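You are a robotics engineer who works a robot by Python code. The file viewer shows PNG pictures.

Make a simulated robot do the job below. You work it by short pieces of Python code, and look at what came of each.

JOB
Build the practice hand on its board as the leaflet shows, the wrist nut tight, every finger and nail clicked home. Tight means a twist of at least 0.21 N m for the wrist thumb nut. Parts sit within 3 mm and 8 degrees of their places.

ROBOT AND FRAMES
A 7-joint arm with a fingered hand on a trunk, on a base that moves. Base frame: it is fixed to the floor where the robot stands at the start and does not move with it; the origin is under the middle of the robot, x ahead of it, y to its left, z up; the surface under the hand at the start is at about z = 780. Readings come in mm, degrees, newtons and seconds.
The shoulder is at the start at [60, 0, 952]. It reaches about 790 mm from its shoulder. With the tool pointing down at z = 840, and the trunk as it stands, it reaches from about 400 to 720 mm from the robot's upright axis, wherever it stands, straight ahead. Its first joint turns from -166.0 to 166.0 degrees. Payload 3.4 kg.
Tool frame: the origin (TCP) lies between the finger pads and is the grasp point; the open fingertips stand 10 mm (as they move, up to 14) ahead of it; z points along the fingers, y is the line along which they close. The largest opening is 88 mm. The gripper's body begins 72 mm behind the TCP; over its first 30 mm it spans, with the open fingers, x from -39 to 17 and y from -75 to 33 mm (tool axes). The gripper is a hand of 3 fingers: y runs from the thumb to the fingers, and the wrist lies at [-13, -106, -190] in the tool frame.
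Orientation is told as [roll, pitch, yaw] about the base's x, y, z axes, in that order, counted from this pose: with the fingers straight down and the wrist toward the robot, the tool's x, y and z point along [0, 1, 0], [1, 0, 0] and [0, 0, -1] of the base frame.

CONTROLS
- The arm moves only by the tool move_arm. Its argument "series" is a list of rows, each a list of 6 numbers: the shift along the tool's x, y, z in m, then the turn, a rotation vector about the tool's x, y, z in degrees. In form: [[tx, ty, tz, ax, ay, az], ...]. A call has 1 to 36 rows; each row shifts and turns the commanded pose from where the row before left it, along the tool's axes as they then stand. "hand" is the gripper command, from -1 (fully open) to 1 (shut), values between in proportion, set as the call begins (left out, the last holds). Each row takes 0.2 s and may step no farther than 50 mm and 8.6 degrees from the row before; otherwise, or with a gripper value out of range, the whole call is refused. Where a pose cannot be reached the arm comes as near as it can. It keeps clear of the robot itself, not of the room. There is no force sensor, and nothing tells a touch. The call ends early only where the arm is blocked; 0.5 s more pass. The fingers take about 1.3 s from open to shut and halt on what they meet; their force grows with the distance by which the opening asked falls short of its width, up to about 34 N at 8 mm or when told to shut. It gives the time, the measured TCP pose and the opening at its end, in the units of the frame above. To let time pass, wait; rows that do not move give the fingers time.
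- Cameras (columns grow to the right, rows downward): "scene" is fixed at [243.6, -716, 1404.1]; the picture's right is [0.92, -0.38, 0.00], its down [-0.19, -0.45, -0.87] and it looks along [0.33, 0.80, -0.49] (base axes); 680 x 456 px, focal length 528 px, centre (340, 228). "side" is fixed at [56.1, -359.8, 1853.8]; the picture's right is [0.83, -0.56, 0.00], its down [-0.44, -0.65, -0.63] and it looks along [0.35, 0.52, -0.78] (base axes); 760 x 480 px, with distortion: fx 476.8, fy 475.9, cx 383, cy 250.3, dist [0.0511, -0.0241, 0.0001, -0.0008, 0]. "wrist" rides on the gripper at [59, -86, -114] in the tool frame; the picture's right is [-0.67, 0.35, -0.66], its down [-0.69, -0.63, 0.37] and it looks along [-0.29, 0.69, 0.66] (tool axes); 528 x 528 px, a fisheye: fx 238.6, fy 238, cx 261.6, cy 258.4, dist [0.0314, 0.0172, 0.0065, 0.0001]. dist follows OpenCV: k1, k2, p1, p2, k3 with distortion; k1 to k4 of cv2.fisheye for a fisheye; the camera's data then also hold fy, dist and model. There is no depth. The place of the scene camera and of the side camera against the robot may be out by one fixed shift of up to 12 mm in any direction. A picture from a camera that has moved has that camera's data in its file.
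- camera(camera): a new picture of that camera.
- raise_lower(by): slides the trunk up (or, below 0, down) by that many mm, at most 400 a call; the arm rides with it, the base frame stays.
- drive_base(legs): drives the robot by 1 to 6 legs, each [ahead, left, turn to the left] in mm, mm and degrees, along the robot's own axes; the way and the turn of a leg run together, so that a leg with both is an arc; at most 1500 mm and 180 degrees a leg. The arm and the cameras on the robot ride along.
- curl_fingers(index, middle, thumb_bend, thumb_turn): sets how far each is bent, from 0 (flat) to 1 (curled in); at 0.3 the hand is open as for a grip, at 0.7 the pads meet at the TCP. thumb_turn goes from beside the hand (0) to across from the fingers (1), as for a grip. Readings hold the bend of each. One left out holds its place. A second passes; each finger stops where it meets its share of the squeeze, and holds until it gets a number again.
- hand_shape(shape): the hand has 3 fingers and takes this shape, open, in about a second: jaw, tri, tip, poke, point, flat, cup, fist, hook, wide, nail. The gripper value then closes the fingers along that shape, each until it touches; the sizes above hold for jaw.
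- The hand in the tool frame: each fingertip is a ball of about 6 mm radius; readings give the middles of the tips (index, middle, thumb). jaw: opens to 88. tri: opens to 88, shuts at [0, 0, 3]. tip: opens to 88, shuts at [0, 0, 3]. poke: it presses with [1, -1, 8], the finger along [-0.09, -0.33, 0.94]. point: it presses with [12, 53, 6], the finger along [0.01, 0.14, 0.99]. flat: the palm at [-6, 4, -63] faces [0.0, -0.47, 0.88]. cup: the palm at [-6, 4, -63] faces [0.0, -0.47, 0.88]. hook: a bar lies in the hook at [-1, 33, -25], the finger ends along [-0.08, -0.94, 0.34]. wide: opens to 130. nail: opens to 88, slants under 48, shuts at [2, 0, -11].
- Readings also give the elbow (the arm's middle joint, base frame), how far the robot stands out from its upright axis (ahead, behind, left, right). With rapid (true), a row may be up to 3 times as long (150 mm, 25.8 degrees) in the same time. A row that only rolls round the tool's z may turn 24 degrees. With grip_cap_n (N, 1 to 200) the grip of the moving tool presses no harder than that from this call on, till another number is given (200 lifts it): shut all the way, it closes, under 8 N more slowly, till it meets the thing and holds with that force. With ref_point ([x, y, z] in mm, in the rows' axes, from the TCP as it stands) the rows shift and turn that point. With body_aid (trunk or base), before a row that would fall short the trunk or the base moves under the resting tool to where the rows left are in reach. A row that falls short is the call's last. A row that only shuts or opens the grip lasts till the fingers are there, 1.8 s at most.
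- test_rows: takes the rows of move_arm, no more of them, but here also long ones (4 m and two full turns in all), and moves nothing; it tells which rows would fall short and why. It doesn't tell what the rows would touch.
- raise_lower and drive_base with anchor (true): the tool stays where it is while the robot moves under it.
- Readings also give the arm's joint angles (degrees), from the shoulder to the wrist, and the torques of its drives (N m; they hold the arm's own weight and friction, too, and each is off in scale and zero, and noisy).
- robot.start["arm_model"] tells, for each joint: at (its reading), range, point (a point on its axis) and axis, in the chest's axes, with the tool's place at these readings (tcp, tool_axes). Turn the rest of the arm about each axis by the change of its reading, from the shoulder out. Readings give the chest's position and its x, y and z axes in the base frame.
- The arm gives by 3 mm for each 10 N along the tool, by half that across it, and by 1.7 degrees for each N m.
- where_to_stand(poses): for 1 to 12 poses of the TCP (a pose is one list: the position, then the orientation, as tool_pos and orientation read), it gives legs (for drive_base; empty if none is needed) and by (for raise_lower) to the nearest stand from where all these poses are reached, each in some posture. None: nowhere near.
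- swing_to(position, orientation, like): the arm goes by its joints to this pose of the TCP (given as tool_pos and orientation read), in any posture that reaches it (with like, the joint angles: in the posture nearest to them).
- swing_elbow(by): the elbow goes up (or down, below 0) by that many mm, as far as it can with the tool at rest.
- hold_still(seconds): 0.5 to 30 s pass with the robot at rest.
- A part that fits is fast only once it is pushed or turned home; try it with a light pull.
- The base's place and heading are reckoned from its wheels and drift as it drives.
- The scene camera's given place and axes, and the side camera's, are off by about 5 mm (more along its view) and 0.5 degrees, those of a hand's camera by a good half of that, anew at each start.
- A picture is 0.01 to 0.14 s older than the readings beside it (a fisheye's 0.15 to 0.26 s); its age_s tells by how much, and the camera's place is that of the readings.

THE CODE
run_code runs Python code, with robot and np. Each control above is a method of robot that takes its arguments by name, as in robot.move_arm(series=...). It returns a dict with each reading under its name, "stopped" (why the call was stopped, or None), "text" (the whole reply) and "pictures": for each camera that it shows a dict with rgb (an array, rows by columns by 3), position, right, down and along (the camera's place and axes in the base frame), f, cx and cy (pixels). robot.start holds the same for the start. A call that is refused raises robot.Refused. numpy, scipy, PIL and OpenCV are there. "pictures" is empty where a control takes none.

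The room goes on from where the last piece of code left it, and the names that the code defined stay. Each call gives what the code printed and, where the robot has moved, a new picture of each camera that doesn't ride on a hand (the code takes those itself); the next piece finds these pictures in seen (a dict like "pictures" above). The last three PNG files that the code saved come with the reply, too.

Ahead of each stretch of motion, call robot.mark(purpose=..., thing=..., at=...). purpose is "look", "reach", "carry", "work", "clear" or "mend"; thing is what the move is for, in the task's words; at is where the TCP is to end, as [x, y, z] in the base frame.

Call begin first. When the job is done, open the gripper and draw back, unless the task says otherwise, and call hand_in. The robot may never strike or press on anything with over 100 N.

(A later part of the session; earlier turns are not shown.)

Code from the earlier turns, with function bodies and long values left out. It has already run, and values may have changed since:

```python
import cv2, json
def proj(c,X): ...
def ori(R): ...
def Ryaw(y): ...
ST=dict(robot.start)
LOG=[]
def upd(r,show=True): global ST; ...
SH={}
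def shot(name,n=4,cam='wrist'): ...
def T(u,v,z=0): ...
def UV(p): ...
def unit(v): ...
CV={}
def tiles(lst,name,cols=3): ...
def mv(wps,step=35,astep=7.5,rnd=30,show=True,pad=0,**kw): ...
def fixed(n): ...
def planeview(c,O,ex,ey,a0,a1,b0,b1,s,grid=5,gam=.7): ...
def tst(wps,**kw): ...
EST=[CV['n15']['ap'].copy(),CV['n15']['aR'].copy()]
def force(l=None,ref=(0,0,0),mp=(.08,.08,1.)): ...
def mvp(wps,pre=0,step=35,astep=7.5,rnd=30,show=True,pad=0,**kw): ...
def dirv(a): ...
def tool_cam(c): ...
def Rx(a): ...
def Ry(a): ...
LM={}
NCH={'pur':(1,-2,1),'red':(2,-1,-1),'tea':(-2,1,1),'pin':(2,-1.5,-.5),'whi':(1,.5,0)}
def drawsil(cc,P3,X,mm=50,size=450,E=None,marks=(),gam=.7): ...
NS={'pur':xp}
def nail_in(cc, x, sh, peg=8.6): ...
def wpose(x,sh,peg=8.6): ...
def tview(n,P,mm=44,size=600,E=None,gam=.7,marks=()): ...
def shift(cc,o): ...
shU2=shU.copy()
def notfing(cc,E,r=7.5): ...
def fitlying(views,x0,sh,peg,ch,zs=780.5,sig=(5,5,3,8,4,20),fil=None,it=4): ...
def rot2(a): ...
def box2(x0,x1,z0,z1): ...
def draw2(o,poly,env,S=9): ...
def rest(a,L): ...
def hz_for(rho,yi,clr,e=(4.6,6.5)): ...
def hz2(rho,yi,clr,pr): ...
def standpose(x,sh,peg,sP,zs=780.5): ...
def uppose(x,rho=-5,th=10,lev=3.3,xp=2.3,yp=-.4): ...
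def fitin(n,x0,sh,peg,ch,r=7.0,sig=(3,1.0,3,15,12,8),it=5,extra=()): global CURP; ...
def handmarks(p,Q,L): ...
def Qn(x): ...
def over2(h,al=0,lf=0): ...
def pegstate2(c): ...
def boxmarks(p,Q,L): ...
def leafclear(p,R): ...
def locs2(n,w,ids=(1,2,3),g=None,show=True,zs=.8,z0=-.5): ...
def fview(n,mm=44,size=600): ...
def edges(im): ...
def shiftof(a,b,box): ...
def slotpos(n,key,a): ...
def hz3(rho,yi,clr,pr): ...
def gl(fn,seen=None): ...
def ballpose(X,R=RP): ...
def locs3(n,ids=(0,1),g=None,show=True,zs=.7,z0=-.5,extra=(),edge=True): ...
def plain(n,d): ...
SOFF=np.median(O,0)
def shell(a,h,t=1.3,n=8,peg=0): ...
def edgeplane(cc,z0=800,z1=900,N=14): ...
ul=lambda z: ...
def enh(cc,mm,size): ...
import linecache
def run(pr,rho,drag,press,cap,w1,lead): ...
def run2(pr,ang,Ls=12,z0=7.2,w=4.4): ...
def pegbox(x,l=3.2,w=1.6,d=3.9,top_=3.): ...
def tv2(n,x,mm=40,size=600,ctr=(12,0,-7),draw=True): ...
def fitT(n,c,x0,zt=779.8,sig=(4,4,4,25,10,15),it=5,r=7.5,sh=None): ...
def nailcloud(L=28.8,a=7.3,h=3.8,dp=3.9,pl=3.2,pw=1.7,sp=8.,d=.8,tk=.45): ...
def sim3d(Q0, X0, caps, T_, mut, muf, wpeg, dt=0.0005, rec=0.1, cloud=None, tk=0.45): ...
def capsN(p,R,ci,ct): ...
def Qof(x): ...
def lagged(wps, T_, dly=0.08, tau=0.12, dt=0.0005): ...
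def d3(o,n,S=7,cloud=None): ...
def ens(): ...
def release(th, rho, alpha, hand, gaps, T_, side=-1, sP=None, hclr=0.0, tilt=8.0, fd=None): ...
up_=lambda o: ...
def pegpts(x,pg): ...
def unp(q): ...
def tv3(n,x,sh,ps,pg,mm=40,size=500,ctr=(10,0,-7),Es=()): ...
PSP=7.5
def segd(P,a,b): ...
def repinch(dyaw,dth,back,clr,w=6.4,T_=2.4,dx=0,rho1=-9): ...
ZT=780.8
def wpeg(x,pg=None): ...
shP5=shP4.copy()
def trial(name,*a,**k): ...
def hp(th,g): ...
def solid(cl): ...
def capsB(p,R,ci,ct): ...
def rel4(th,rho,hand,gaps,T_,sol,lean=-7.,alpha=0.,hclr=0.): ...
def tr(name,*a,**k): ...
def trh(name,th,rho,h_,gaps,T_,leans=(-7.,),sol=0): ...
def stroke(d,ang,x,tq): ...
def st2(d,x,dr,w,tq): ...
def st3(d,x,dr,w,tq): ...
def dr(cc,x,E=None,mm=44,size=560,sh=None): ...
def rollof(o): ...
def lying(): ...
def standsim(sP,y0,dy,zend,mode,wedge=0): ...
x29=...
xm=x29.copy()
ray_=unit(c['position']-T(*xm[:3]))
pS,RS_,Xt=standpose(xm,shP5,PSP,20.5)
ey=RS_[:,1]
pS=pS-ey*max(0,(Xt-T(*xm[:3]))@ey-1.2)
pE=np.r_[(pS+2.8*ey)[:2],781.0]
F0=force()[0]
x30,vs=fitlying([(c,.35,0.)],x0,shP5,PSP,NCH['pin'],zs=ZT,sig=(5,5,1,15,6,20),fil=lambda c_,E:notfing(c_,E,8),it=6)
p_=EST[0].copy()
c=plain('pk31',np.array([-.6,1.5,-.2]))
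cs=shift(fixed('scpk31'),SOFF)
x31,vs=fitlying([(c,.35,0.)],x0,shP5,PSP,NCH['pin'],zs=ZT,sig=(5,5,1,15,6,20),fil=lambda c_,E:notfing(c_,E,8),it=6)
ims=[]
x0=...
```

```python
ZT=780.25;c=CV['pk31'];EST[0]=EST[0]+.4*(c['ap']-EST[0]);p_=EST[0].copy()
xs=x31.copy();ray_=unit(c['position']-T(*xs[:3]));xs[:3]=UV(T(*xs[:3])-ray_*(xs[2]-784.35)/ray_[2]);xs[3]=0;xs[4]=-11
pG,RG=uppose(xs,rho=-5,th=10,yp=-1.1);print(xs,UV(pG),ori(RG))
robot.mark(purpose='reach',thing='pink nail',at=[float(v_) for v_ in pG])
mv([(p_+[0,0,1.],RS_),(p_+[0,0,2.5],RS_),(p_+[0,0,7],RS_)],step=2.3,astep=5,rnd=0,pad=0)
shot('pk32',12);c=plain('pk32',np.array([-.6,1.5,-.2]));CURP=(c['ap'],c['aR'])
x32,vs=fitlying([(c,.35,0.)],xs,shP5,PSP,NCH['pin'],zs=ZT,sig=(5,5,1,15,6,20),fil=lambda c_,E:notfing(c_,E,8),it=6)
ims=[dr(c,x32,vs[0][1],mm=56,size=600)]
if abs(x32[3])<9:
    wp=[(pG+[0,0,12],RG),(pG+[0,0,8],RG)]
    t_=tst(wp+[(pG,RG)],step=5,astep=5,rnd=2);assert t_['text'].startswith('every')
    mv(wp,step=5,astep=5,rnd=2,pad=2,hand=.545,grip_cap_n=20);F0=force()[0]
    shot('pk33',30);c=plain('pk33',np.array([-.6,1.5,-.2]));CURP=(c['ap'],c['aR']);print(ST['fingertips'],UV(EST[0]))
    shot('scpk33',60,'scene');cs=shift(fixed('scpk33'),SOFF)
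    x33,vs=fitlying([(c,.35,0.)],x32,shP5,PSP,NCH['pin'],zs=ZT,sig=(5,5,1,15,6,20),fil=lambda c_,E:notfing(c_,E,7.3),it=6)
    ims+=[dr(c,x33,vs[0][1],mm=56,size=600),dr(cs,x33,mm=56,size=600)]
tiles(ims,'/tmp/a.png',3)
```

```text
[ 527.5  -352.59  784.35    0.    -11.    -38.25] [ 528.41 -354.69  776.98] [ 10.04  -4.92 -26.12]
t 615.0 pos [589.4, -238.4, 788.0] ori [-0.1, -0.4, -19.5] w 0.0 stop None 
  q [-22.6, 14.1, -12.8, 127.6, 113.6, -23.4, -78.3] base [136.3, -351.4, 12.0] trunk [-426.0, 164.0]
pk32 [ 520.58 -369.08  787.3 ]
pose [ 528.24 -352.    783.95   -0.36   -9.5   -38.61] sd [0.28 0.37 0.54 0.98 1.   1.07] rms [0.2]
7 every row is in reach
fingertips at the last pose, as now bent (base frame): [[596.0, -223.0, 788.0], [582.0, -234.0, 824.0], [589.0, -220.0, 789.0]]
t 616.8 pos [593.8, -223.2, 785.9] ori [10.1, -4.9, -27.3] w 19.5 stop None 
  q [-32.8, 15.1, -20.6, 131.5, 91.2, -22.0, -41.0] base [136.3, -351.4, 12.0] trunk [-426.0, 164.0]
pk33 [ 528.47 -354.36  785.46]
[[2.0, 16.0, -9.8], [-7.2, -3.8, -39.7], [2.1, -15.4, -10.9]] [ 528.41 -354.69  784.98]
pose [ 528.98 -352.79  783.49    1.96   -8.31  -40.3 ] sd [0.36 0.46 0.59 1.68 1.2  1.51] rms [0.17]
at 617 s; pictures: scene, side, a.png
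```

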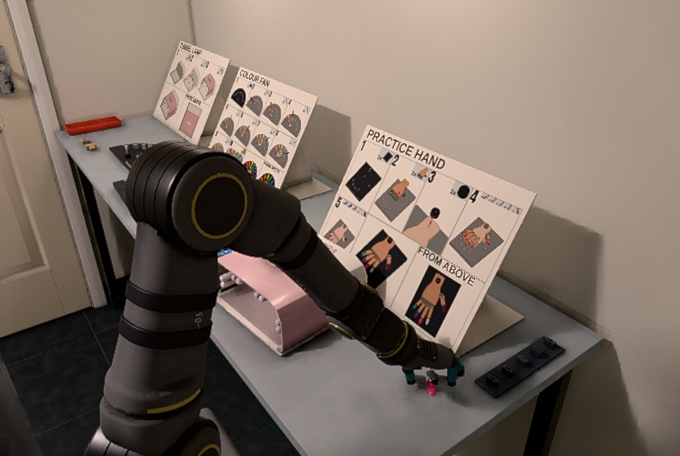

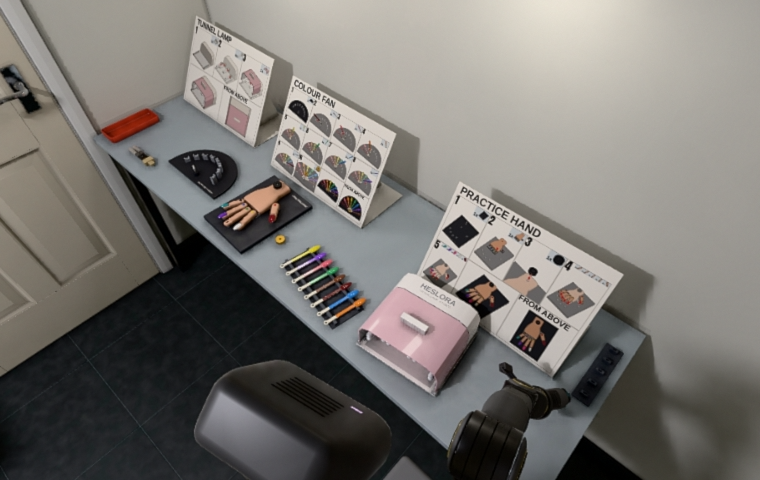

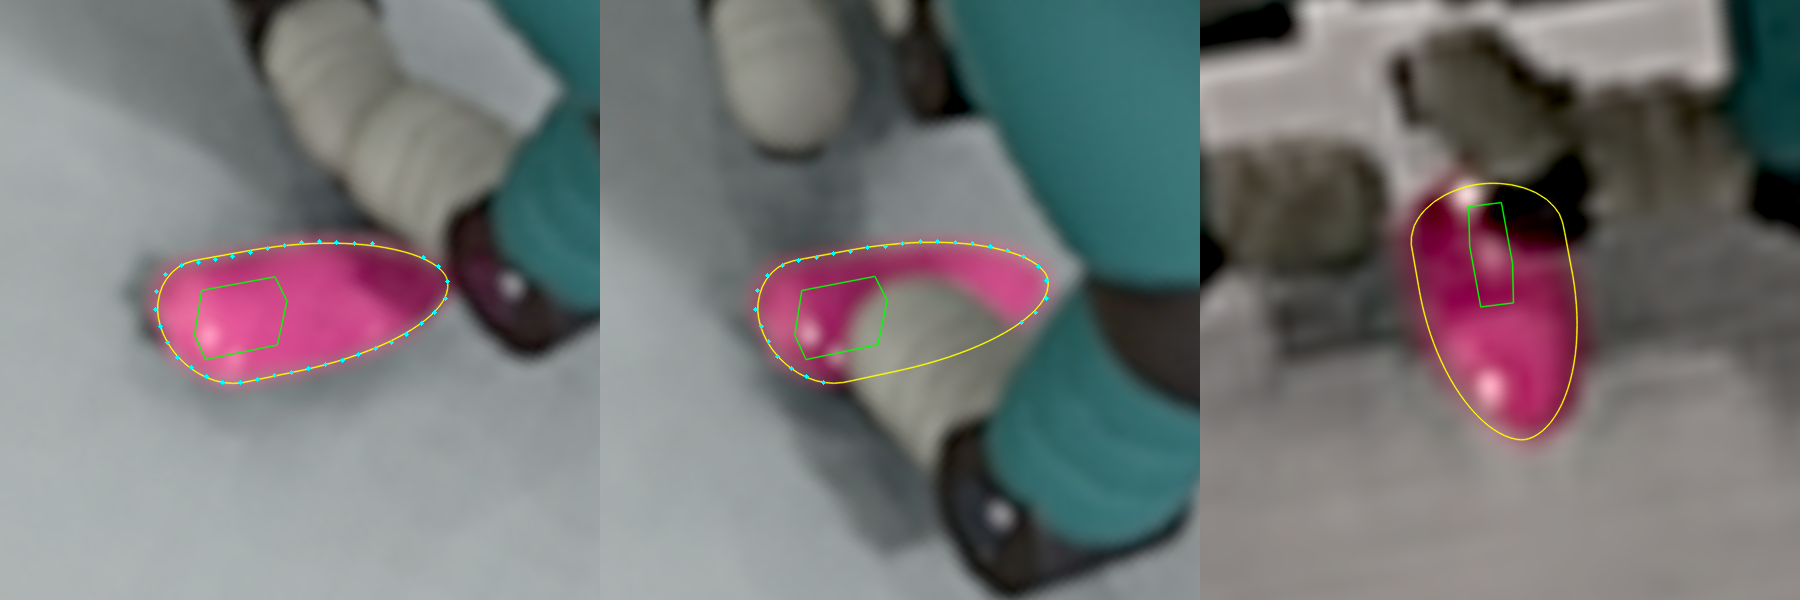

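```python
xs=np.array([528.4,-352.15,783.95,0,-9.5,-39.]);PU=wpose(xs,shP5,PSP)
pG,RG=uppose(xs,rho=-5,th=9.5,yp=-1.0,lev=3.4);print(UV(pG),ori(RG))
EST[0]=EST[0]+.5*(c['ap']-EST[0])
robot.mark(purpose='reach',thing='pink nail',at=[float(v_) for v_ in pG])
mv([(pG+[0,0,3],RG),(pG,RG)],step=2.8,rnd=1,pad=3)
shot('pk34',30);c=plain('pk34',np.array([-.6,1.5,-.2]));CURP=(c['ap'],c['aR']);print(ST['fingertips'],UV(EST[0]),(force()[0]-F0)[:3])
shot('scpk34',60,'scene');cs=shift(fixed('scpk34'),SOFF)
x34,vs=fitlying([(c,.35,0.)],xs,shP5,PSP,NCH['pin'],zs=ZT,sig=(5,5,.3,2,1,3),fil=lambda c_,E:notfing(c_,E,7.3),it=6)
print('root in tool',c['aR'].T@(T(*x34[:3])-c['ap']),'planned',RG.T@(T(*xs[:3])-pG))
tips=[c['ap']+c['aR']@np.array(ST['fingertips'][i]) for i in(0,2)]
tiles([dr(c,x34,vs[0][1],mm=56,size=700),drawsil(cs,wpose(x34,shP5,PSP),T(*x34[:3]),56,700,gam=.6,marks=tips)],'/tmp/a.png',2)
```

```text
[ 529.18 -354.22  776.69] [  9.54  -4.93 -26.83]
t 618.8 pos [596.0, -221.9, 776.5] ori [9.6, -5.0, -28.2] w 21.2 stop None 
  q [-33.0, 17.2, -20.2, 130.7, 90.9, -22.7, -39.1] base [136.3, -351.4, 12.0] trunk [-426.0, 164.0]
pk34 [ 530.14 -353.53  776.63]
[[2.0, 16.0, -9.8], [-7.2, -3.8, -39.7], [0.9, -17.3, -12.1]] [ 529.18 -354.22  776.69] [ 3.61 -0.59 -3.02]
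pose [ 529.81 -352.23  783.97    0.1   -10.22  -39.1 ] sd [0.18 0.24 0.26 1.05 0.7  1.07] rms [0.67]
root in tool [ 2.   -0.44 -7.17] planned [ 2.3  -1.3  -7.11]
at 619 s; pictures: scene, side, a.png
```

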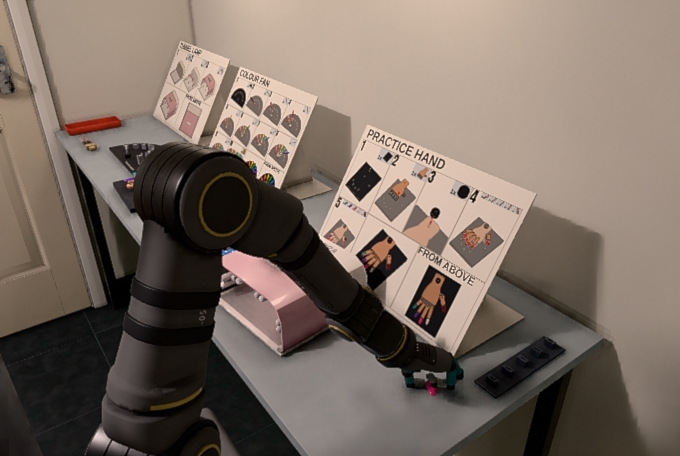

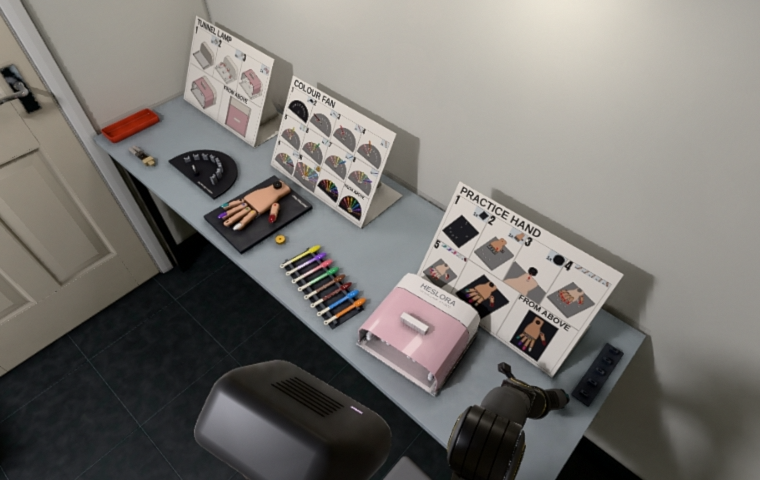

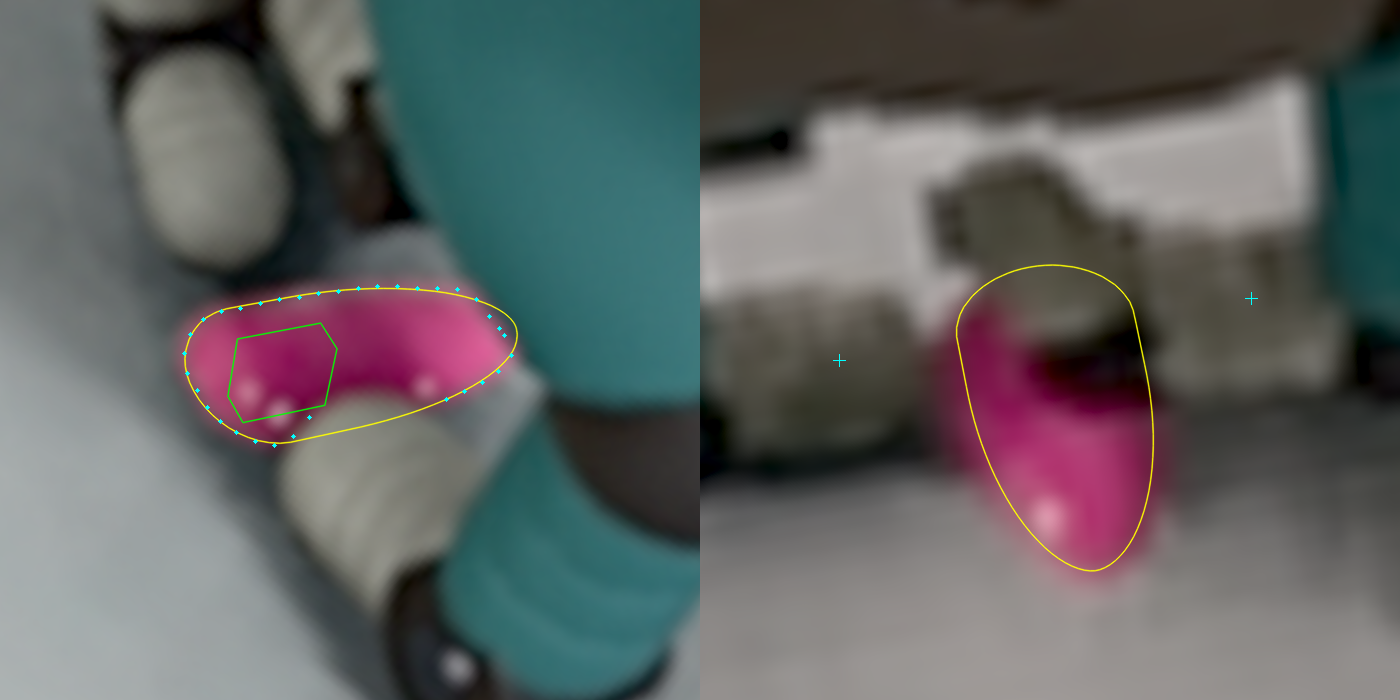

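```python
def fshift(n0,n1,X,r=9):
    cc=tool_cam(SH[n0]);q=proj(cc,np.array(X,float));x0,y0=int(q[0])-r,int(q[1])-r
    a=SH[n0]['rgb'].astype(np.float32);b=SH[n1]['rgb'].astype(np.float32)
    def g(im):
        im=cv2.resize(im[y0-3:y0+2*r+3,x0-3:x0+2*r+3],None,fx=8,fy=8,interpolation=cv2.INTER_CUBIC);im=np.log(im+8);return np.dstack([cv2.Sobel(im[...,k],-1,i,1-i,ksize=7) for k in(0,2) for i in(0,1)])
    A,B=g(a),g(b);m=cv2.matchTemplate(B,A[24:-24,24:-24],cv2.TM_CCOEFF_NORMED);j=np.unravel_index(m.argmax(),m.shape)
    return np.round((np.array(j[::-1])-24)/8*np.linalg.norm(cc['position']-X)/238,2),round(float(m.max()),2)
for a,b in(('pk33','pk34'),('pk22','pk23'),('j8','j9'),('j9','j10')):
    print(a,b,'thumb knuckle',fshift(a,b,[0,-33,-15]),'index dip',fshift(a,b,[3,28,-16]))
tiles([tv2(n,0,mm=70,size=700,ctr=(2,-5,-10),draw=False) for n in('pk33','pk34')],'/tmp/a.png',2)
for n in('j10','pk34'): print(n,ori(SH[n]['tR']),SH[n]['tips'][[0,2]].tolist())
print(fitin('j10',[2.5,-1,-7,0,4,0],shU2,8.,NCH['pur'],sig=(3,3,.01,3,5,5))[0],fitin('pk34',[2.5,-1,-7,0,0,0],shP5,PSP,NCH['pin'],sig=(3,3,.01,3,5,5))[0])
```

```text
pk33 pk34 thumb knuckle (array([0., 0.]), 0.98) index dip (array([0., 0.]), 0.99)
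pk22 pk23 thumb knuckle (array([-0.21, -0.21]), 0.94) index dip (array([0., 0.]), 0.99)
j8 j9 thumb knuckle (array([0., 0.]), 0.97) index dip (array([0., 0.]), 1.0)
j9 j10 thumb knuckle (array([0., 0.]), 0.98) index dip (array([0., 0.]), 1.0)
j10 [  9.9  -5.  -41.1] [[1.9, 14.5, -10.6], [1.9, -15.4, -11.7]]
pk34 [  9.6  -5.  -28.2] [[2.0, 16.0, -9.8], [0.9, -17.3, -12.1]]
j10 in hand [ 2.85 -0.73 -7.   -6.95 -3.91 -1.52] sd [0.11 0.08 0.01 1.46 0.87 0.93] rms 0.37461820160305365
pk34 in hand [ 1.92 -0.49 -7.   -2.54 -3.01  3.31] sd [0.09 0.11 0.01 1.24 0.94 1.19] rms 0.40706886299435296
[ 2.85 -0.73 -7.   -6.95 -3.91 -1.52] [ 1.92 -0.49 -7.   -2.54 -3.01  3.31]
at 619 s; pictures: a.png
```

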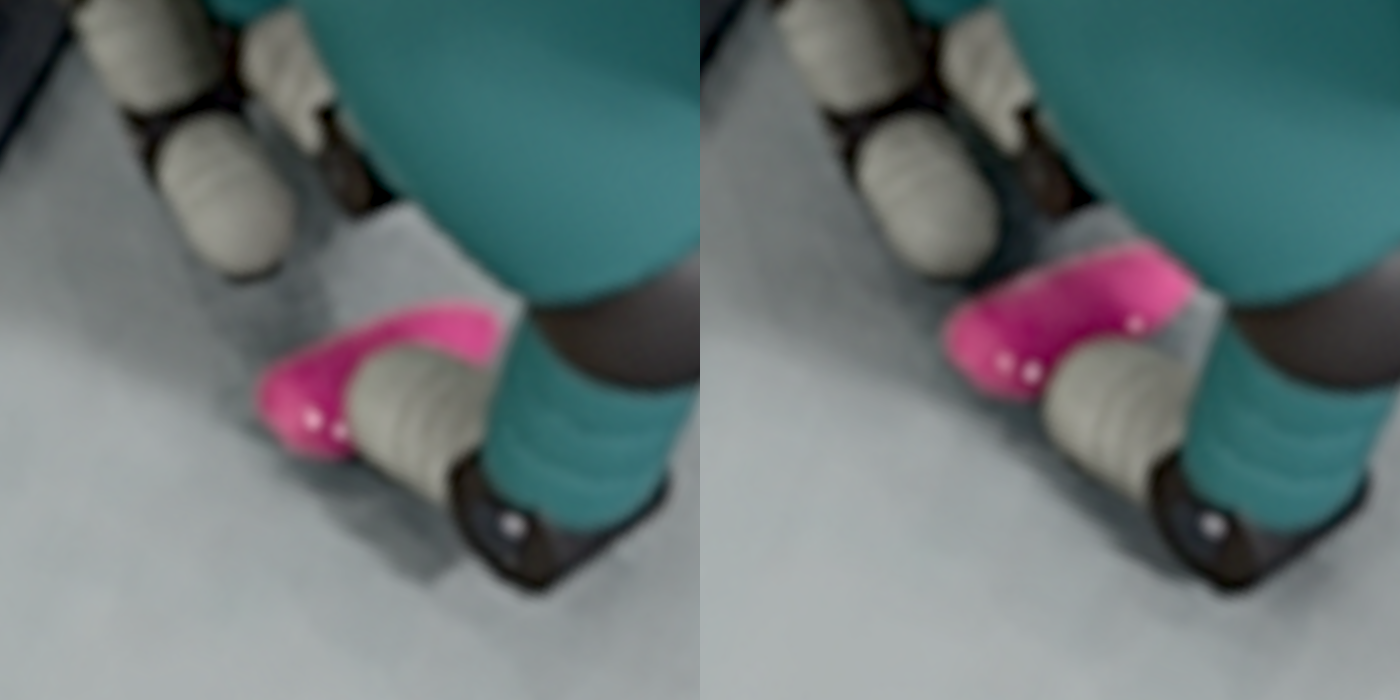

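```python
robot.mark(purpose='carry',thing='pink nail',at=[float(v_) for v_ in LM['sgrn'][1]])
upd(robot.move_arm(series=[[0.]*6],hand=1,grip_cap_n=5));print(ST['fingertips'],(force()[0]-F0)[:3])
shot('pk35',30);c=plain('pk35',np.array([-.6,1.5,-.2]));shot('scpk35',60,'scene');cs=shift(fixed('scpk35'),SOFF)
x35,P35,E35=fitin('pk35',[2.3,-1.5,-6.5,-3,0,0],shP5,PSP,NCH['pin'],sig=(3,1.,1.5,15,12,8),it=6)
tiles([tview('pk35',P35,mm=50,size=700,E=E35),drawsil(cs,nail_in(c,x35,shP5,PSP),T(*x34[:3]),56,700,gam=.6)],'/tmp/a.png',2)
```

```text
t 620.3 pos [596.1, -222.0, 776.7] ori [9.6, -5.0, -28.2] w 5.9 stop None 
  q [-33.0, 17.2, -20.2, 130.7, 90.9, -22.7, -39.1] base [136.3, -351.4, 12.0] trunk [-426.0, 164.0]
[[2.6, 7.3, -10.7], [-7.0, -3.6, -42.0], [2.1, -11.3, -11.4]] [ 2.54 -0.54 -2.95]
pk35 [ 530.19 -353.65  776.8 ]
pk35 in hand [  1.45  -1.19  -9.13 -48.93   5.88   1.01] sd [0.59 1.   1.22 1.27 6.65 5.5 ] rms 0.7318702942819688
at 620 s; pictures: scene, side, a.png
```

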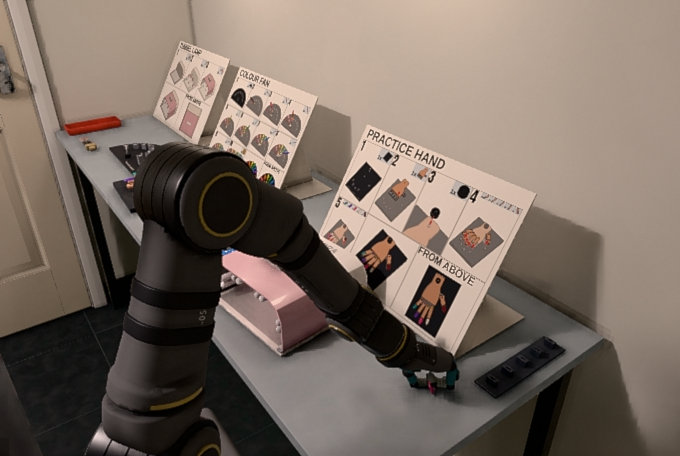

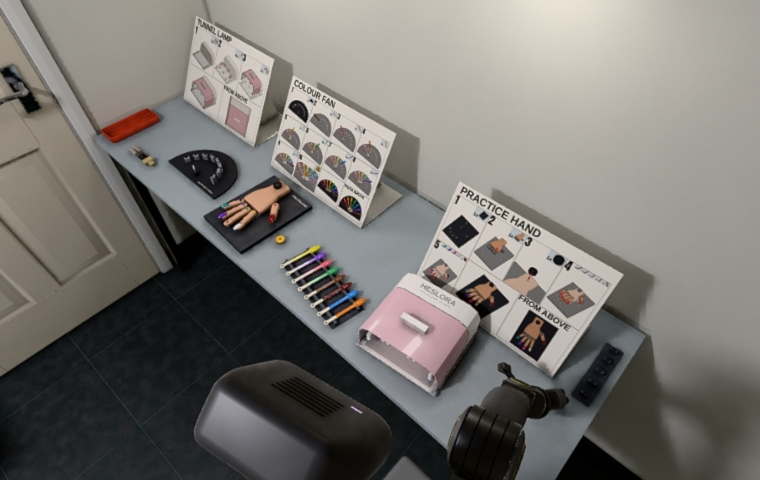

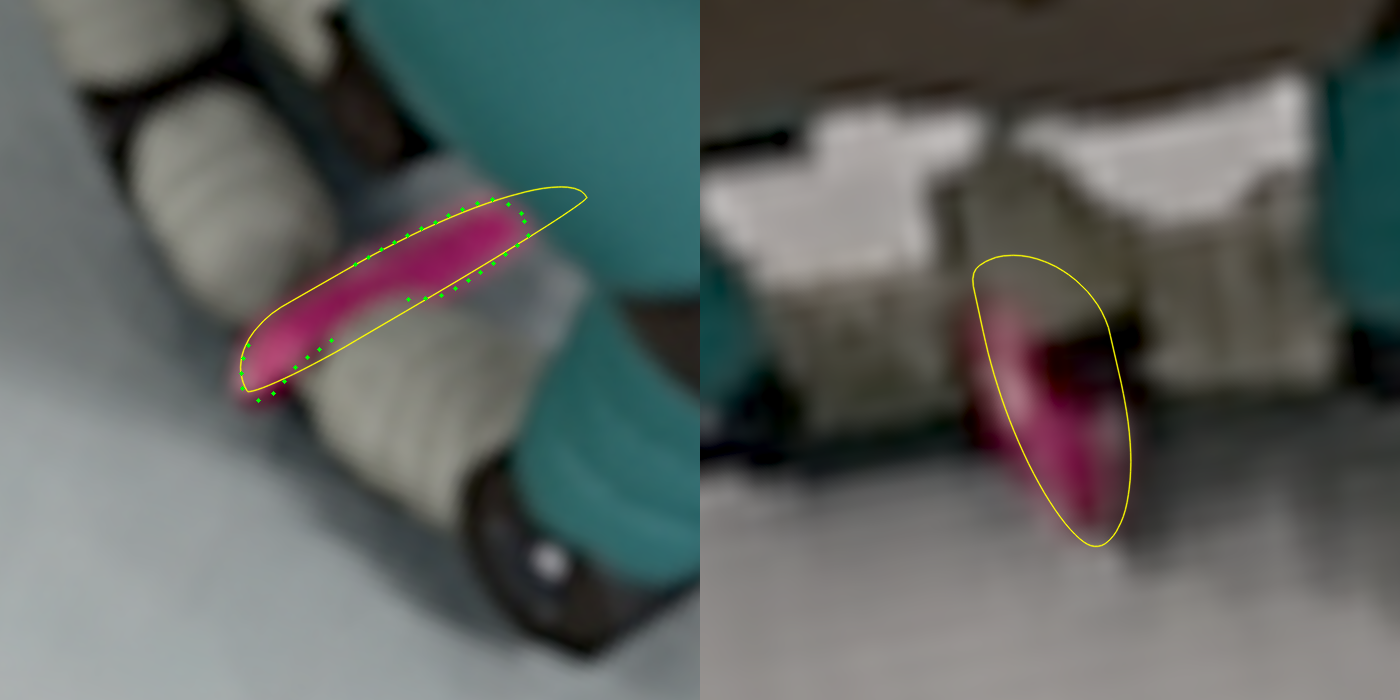

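```python
robot.mark(purpose='mend',thing='pink nail',at=[float(v_) for v_ in EST[0]+[0,0,.8]])
mv([(EST[0]+[0,0,.8]-1.0*RG[:,1]*[1,1,0],RG)],step=2,pad=2,hand=.5,grip_cap_n=30)
shot('pk36',30);c=plain('pk36',np.array([-.6,1.5,-.2]));CURP=(c['ap'],c['aR']);print(ST['fingertips'],UV(EST[0]),(force()[0]-F0)[:3])
shot('scpk36',60,'scene');cs=shift(fixed('scpk36'),SOFF);R_=[]
for ro,pi in((0,-9),(-30,0)):
    x0=x34.copy();x0[3]=ro;x0[4]=pi;R_.append(fitlying([(c,.35,0.)],x0,shP5,PSP,NCH['pin'],zs=ZT,sig=(5,5,1,15,6,20),fil=lambda c_,E:notfing(c_,E,7.3),it=6))
tiles([dr(c,x,vs[0][1],mm=56,size=600) for x,vs in R_]+[dr(cs,R_[1][0],mm=56,size=600)],'/tmp/a.png',3)
```

```text
t 621.4 pos [595.7, -221.5, 776.8] ori [9.6, -5.0, -28.2] w 21.6 stop None 
  q [-33.1, 17.1, -20.2, 130.7, 91.0, -22.8, -39.1] base [136.3, -351.4, 12.0] trunk [-426.0, 164.0]
pk36 [ 529.9  -353.06  776.89]
[[1.7, 15.7, -10.8], [-7.1, -2.6, -40.2], [2.0, -17.8, -10.9]] [ 528.42 -353.58  777.49] [ 2.82 -0.52 -2.54]
pose [ 527.79 -351.    784.4   -31.31   -4.67  -43.  ] sd [0.32 0.46 0.55 0.72 3.18 3.37] rms [0.59]
pose [ 528.   -351.36  784.03  -31.62   -0.77  -47.69] sd [0.24 0.32 0.36 0.7  3.36 3.52] rms [0.47]
at 621 s; pictures: scene, side, a.png
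```

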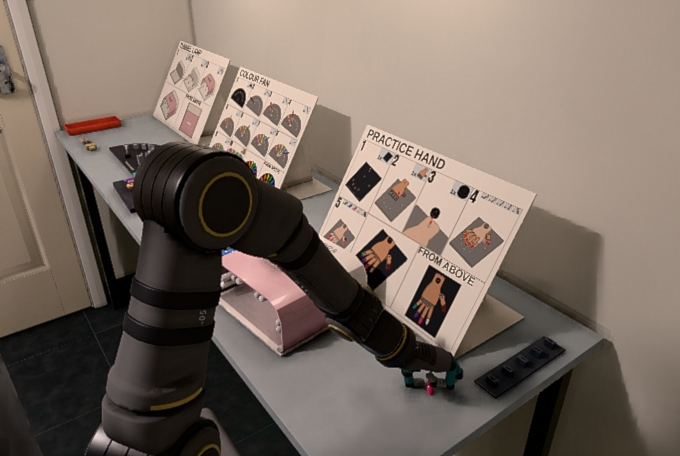

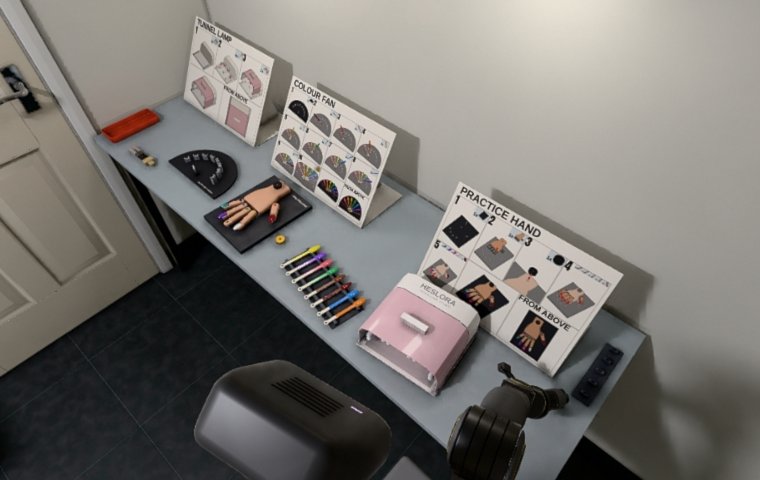

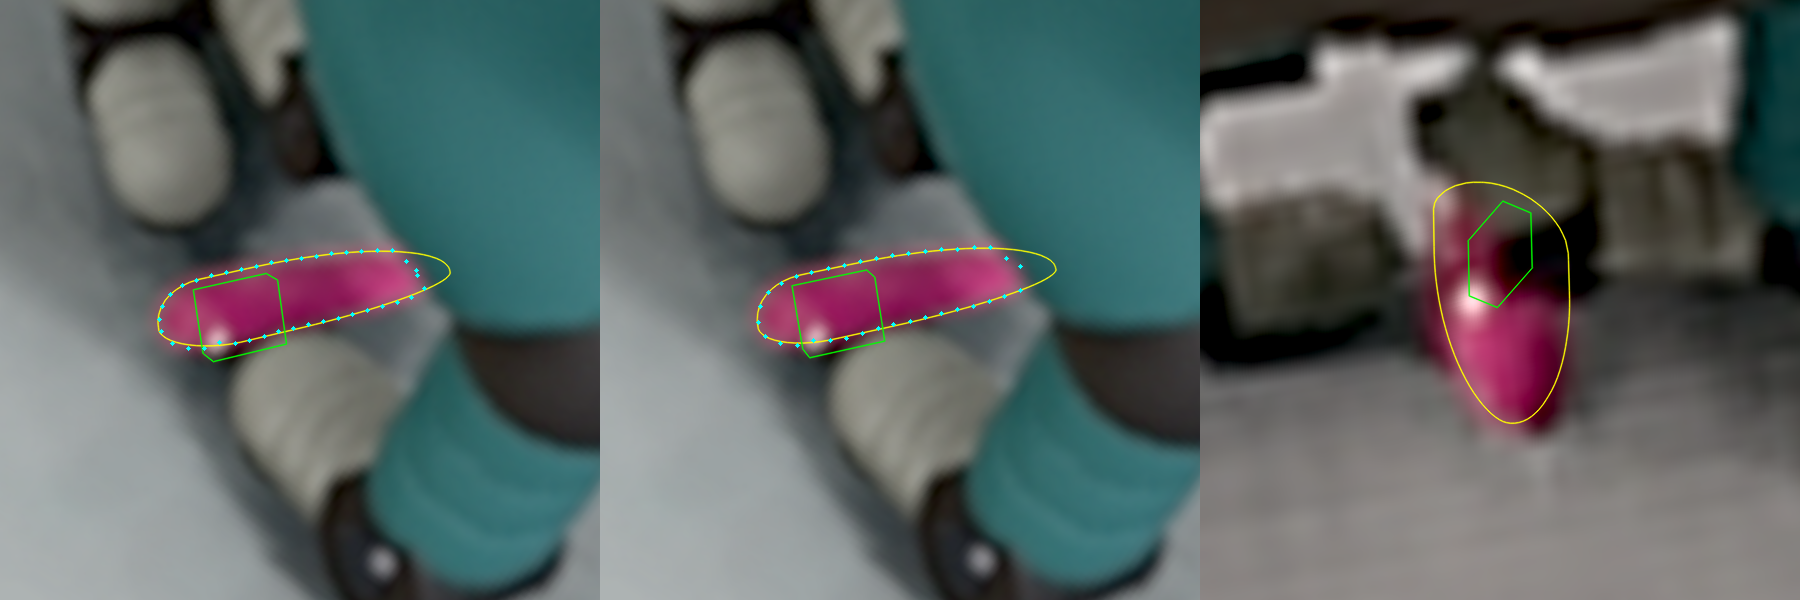

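```python
def toolview(n,ns,off):
    c=CV[n];cs=shift(fixed(ns),off);v=dict(cs)
    for k in('right','down','along'): v[k]=c['aR'].T@np.array(cs[k])
    v['position']=c['aR'].T@(np.array(cs['position'])-c['ap']);return v
def pv(cc,x0,gam=.6,S=22,yl=(-30,30),zl=(-8,24)): return planeview(cc,np.array([x0,0,0.]),np.array([0,1.,0]),np.array([0,0,-1.]),yl[0],yl[1],zl[0],zl[1],S,grid=2,gam=gam)
v34=toolview('pk34','scpk34',SOFF);v33=toolview('pk33','scpk33',SOFF);print(unit(-v34['position']))
tiles([pv(v34,2.),pv(v33,2.)],'/tmp/a.png',1)
w=[l['fingertips'] for l in LOG if l.get('shape')=='nail' and 18.5<l['width']<22.5];w=np.unique(np.array(w)[:,[0,2]].reshape(len(w),-1),axis=0);print(len(w),w.mean(0))
w=[l['fingertips'] for l in LOG if l.get('shape')=='nail' and 3<l['width']<14];w=np.unique(np.array(w)[:,[0,2]].reshape(len(w),-1),axis=0);print(len(w),w.mean(0))
```

```text
[0.57 0.04 0.82]
13 [  2.03  16.15 -10.24   1.83 -16.74 -11.63]
31 [  2.89   8.19 -10.41   2.18 -11.59 -11.93]
at 621 s; pictures: a.png
```

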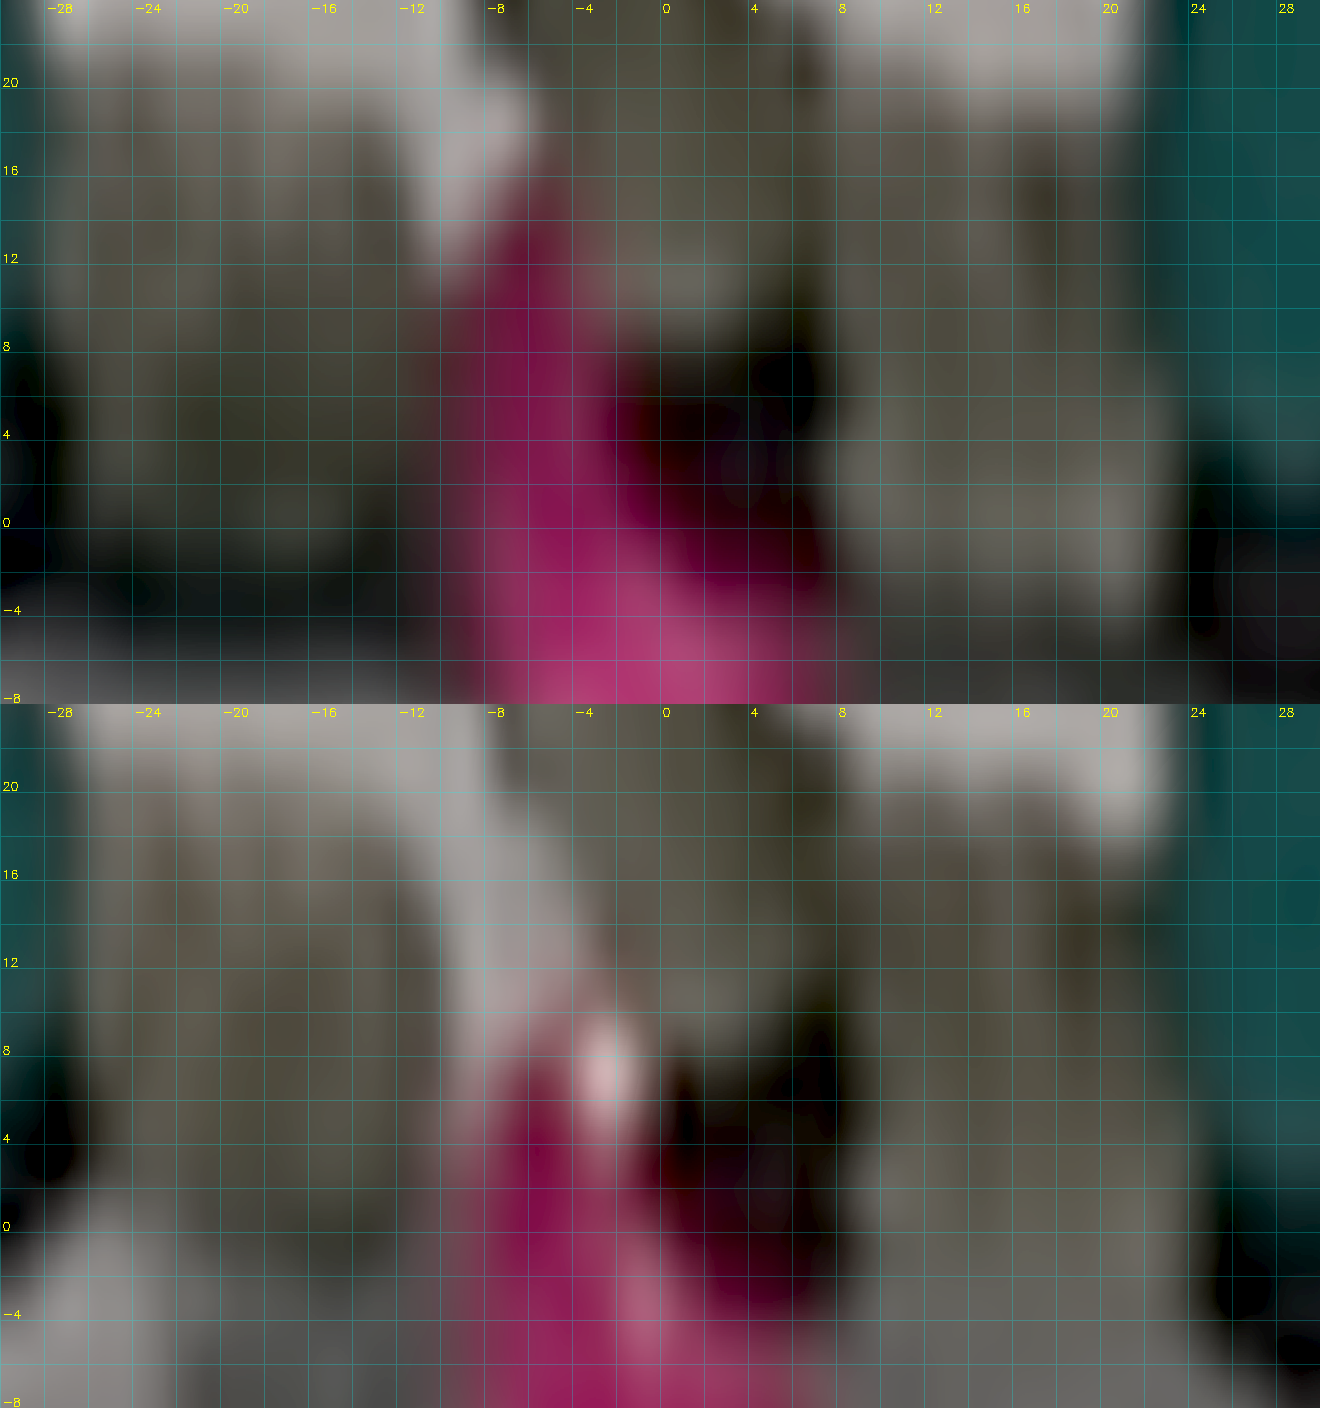

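```python
ZT=780.4;c=CV['pk36'];CURP=(c['ap'],c['aR'])
def notthumb(cc,E,r=7.3):
    ok=notfing(cc,E,r);g=cc['rgb'].astype(float);teal=((g[...,2]-g[...,0])>35).astype(np.uint8);teal=cv2.dilate(teal,np.ones((7,7),np.uint8))
    return ok&(teal[np.round(E[:,1]).astype(int),np.round(E[:,0]).astype(int)]==0)
x0=x34.copy();x0[3]=-31;x0[4]=-2
x36,vs=fitlying([(c,.35,0.)],x0,shP5,PSP,NCH['pin'],zs=ZT,sig=(5,5,1,5,3,20),fil=notthumb,it=6)
hd=283+x36[5];RS2=Ryaw(hd-270)@Ry(12)@Rx(-5);ey=unit(RS2[:,1]*[1,1,0]);PS2=np.array([2.,-2.5,-4.4])
Xc=T(*x36[:3])+11*dirv(hd)-.6*ey;Pw=wpose(x36,shP5,PSP);al=(Pw-T(*x36[:3]))@dirv(hd)+PSP;Xc[2]=Pw[np.abs(al-20)<2,2].max();pS=Xc-RS2@PS2;print(hd,UV(Xc),UV(pS),'top',Pw[:,2].max())
p_=EST[0].copy();robot.mark(purpose='mend',thing='pink nail',at=[float(v_) for v_ in pS])
wp=[(np.r_[p_[:2],786.5],RG),(pS+[0,0,4.5],RS2)]
t_=tst(wp,step=4,astep=3,rnd=2);assert t_['text'].startswith('every')
mv(wp,step=4,astep=3,rnd=2,pad=2);F0=force()[0]
shot('pk37',30);c=plain('pk37',np.array([-.6,1.5,-.2]));CURP=(c['ap'],c['aR']);print(ST['fingertips'],UV(EST[0]))
shot('scpk37',60,'scene');cs=shift(fixed('scpk37'),SOFF)
x37,vs=fitlying([(c,.35,0.)],x36,shP5,PSP,NCH['pin'],zs=ZT,sig=(5,5,1,5,3,20),fil=notthumb,it=6)
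tiles([dr(c,x37,vs[0][1],mm=56,size=700),dr(cs,x37,mm=56,size=700)],'/tmp/a.png',2)
```

```text
pose [ 527.89 -351.26  784.18  -31.57   -0.5   -47.59] sd [0.21 0.31 0.34 0.67 2.58 2.78] rms [0.15]
235.41289132362317 [ 519.37 -358.23  788.61] [ 520.51 -361.09  784.12] top 789.3194653212494
7 every row is in reach
fingertips at the last pose, as now bent (base frame): [[600.0, -240.0, 801.0], [574.0, -239.0, 826.0], [573.0, -220.0, 798.0]]
t 623.3 pos [588.1, -229.7, 788.2] ori [12.2, -5.0, -36.7] w 21.7 stop None 
  q [-33.6, 14.5, -19.4, 131.8, 98.4, -27.9, -38.4] base [136.3, -351.4, 12.0] trunk [-426.0, 164.0]
pk37 [ 520.72 -360.3   787.69]
[[2.8, 17.1, -11.2], [-7.1, -2.6, -40.2], [2.0, -17.8, -10.9]] [ 520.51 -361.09  788.62]
pose [ 526.53 -350.87  784.24  -30.27   -2.55  -44.35] sd [0.21 0.35 0.42 0.81 2.64 2.93] rms [0.09]
at 623 s; pictures: scene, side, a.png
```

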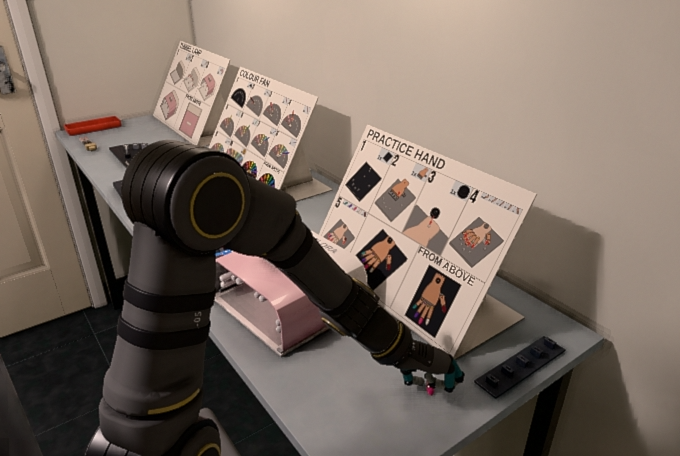

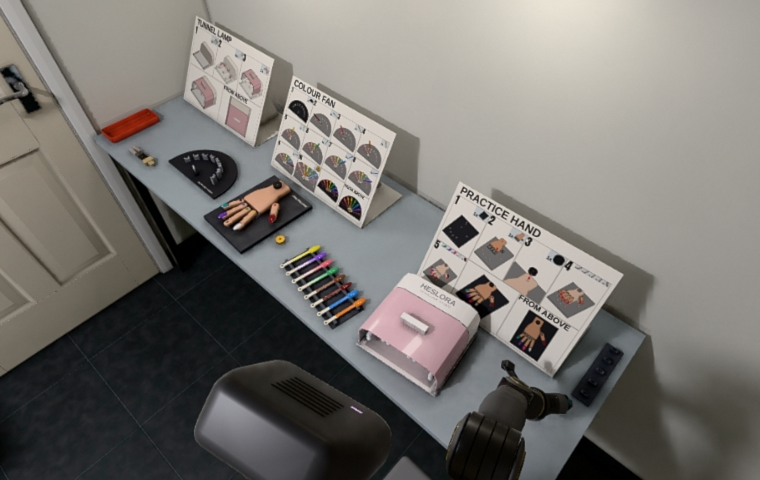

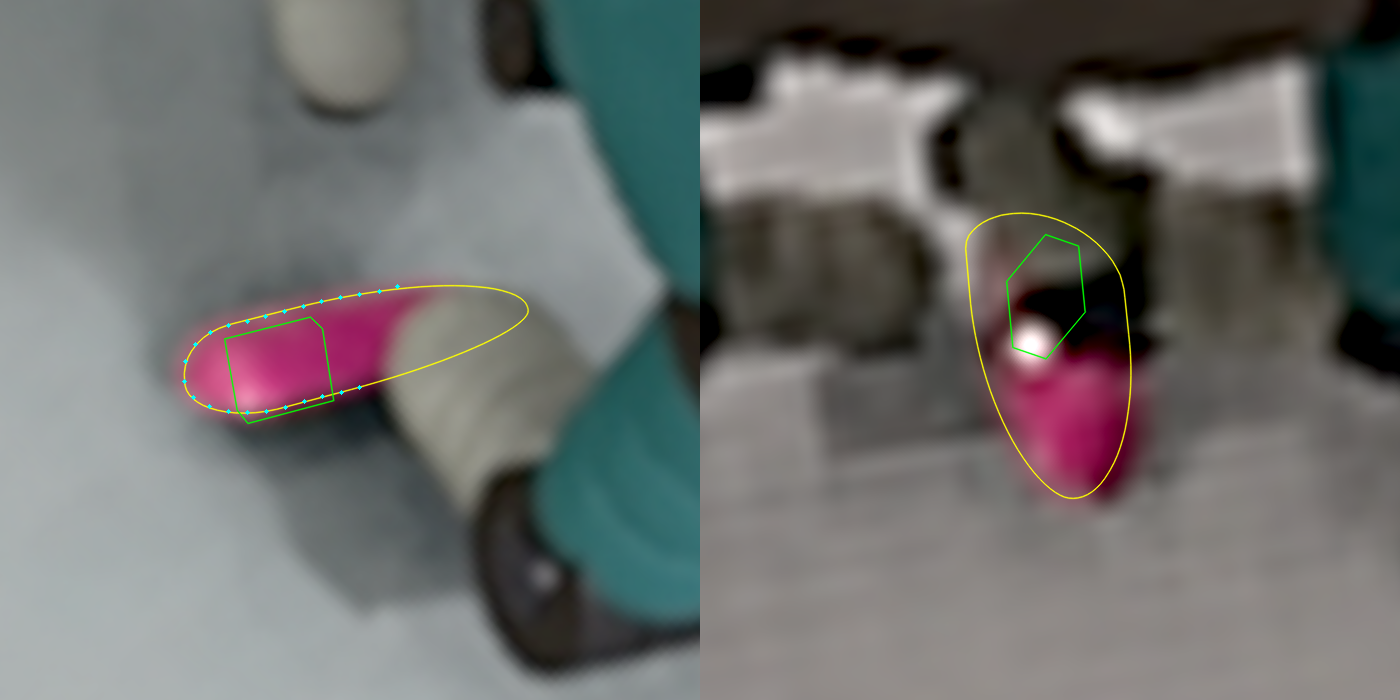

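```python
xl=np.array([526.5,-351.8,784.2,-31,-2,-43.5]);hd=283+xl[5]
RS2=Ryaw(hd-270)@Ry(12)@Rx(-5);ey=unit(RS2[:,1]*[1,1,0]);Xc=T(*xl[:3])+11*dirv(hd)-.8*ey;Xc[2]=788.6;pS=Xc-RS2@PS2;pE=np.r_[(pS-3.6*ey)[:2],781.7];print(UV(pS),UV(pE))
robot.mark(purpose='mend',thing='pink nail',at=[float(v_) for v_ in pE])
mvp([(pS+[0,0,3],RS2),(pS+[0,0,.6],RS2),(pE+[0,0,.4],RS2),(pE,RS2)],pre=2,step=1.6,astep=5,rnd=0,pad=2,hand=1,grip_cap_n=20)
shot('pk38',20);c=plain('pk38',np.array([-.6,1.5,-.2]));CURP=(c['ap'],c['aR']);print(ST['fingertips'],(force()[0]-F0)[:3])
shot('scpk38',40,'scene');cs=shift(fixed('scpk38'),SOFF)
x0=xl.copy();x0[:3]=UV(T(*xl[:3])-1.8*ey);x0[3]=-8;x0[4]=-9
x38,vs=fitlying([(c,.35,0.)],x0,shP5,PSP,NCH['pin'],zs=ZT,sig=(5,5,1,15,6,20),fil=lambda c_,E:notthumb(c_,E,8),it=6)
tiles([dr(c,x38,vs[0][1],mm=56,size=700),dr(cs,x38,mm=56,size=700)],'/tmp/a.png',2)
```

```text
[ 519.69 -361.99  784.11] [ 517.13 -359.46  781.7 ]
t 626.5 pos [585.1, -228.9, 781.8] ori [12.0, -5.1, -32.9] w 0.1 stop None 
  q [-33.6, 14.5, -20.1, 133.7, 90.4, -25.2, -33.6] base [136.3, -351.4, 12.0] trunk [-426.0, 164.0]
pk38 [ 518.32 -359.    781.56]
[[3.5, 2.0, -11.2], [-7.2, -1.1, -48.4], [1.8, -6.1, -12.6]] [ 0.16  0.18 -0.54]
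pose [ 526.4  -350.04  784.75  -15.55  -10.68  -45.81] sd [0.39 0.54 0.68 1.05 2.02 3.2 ] rms [0.13]
at 627 s; pictures: scene, side, a.png
```

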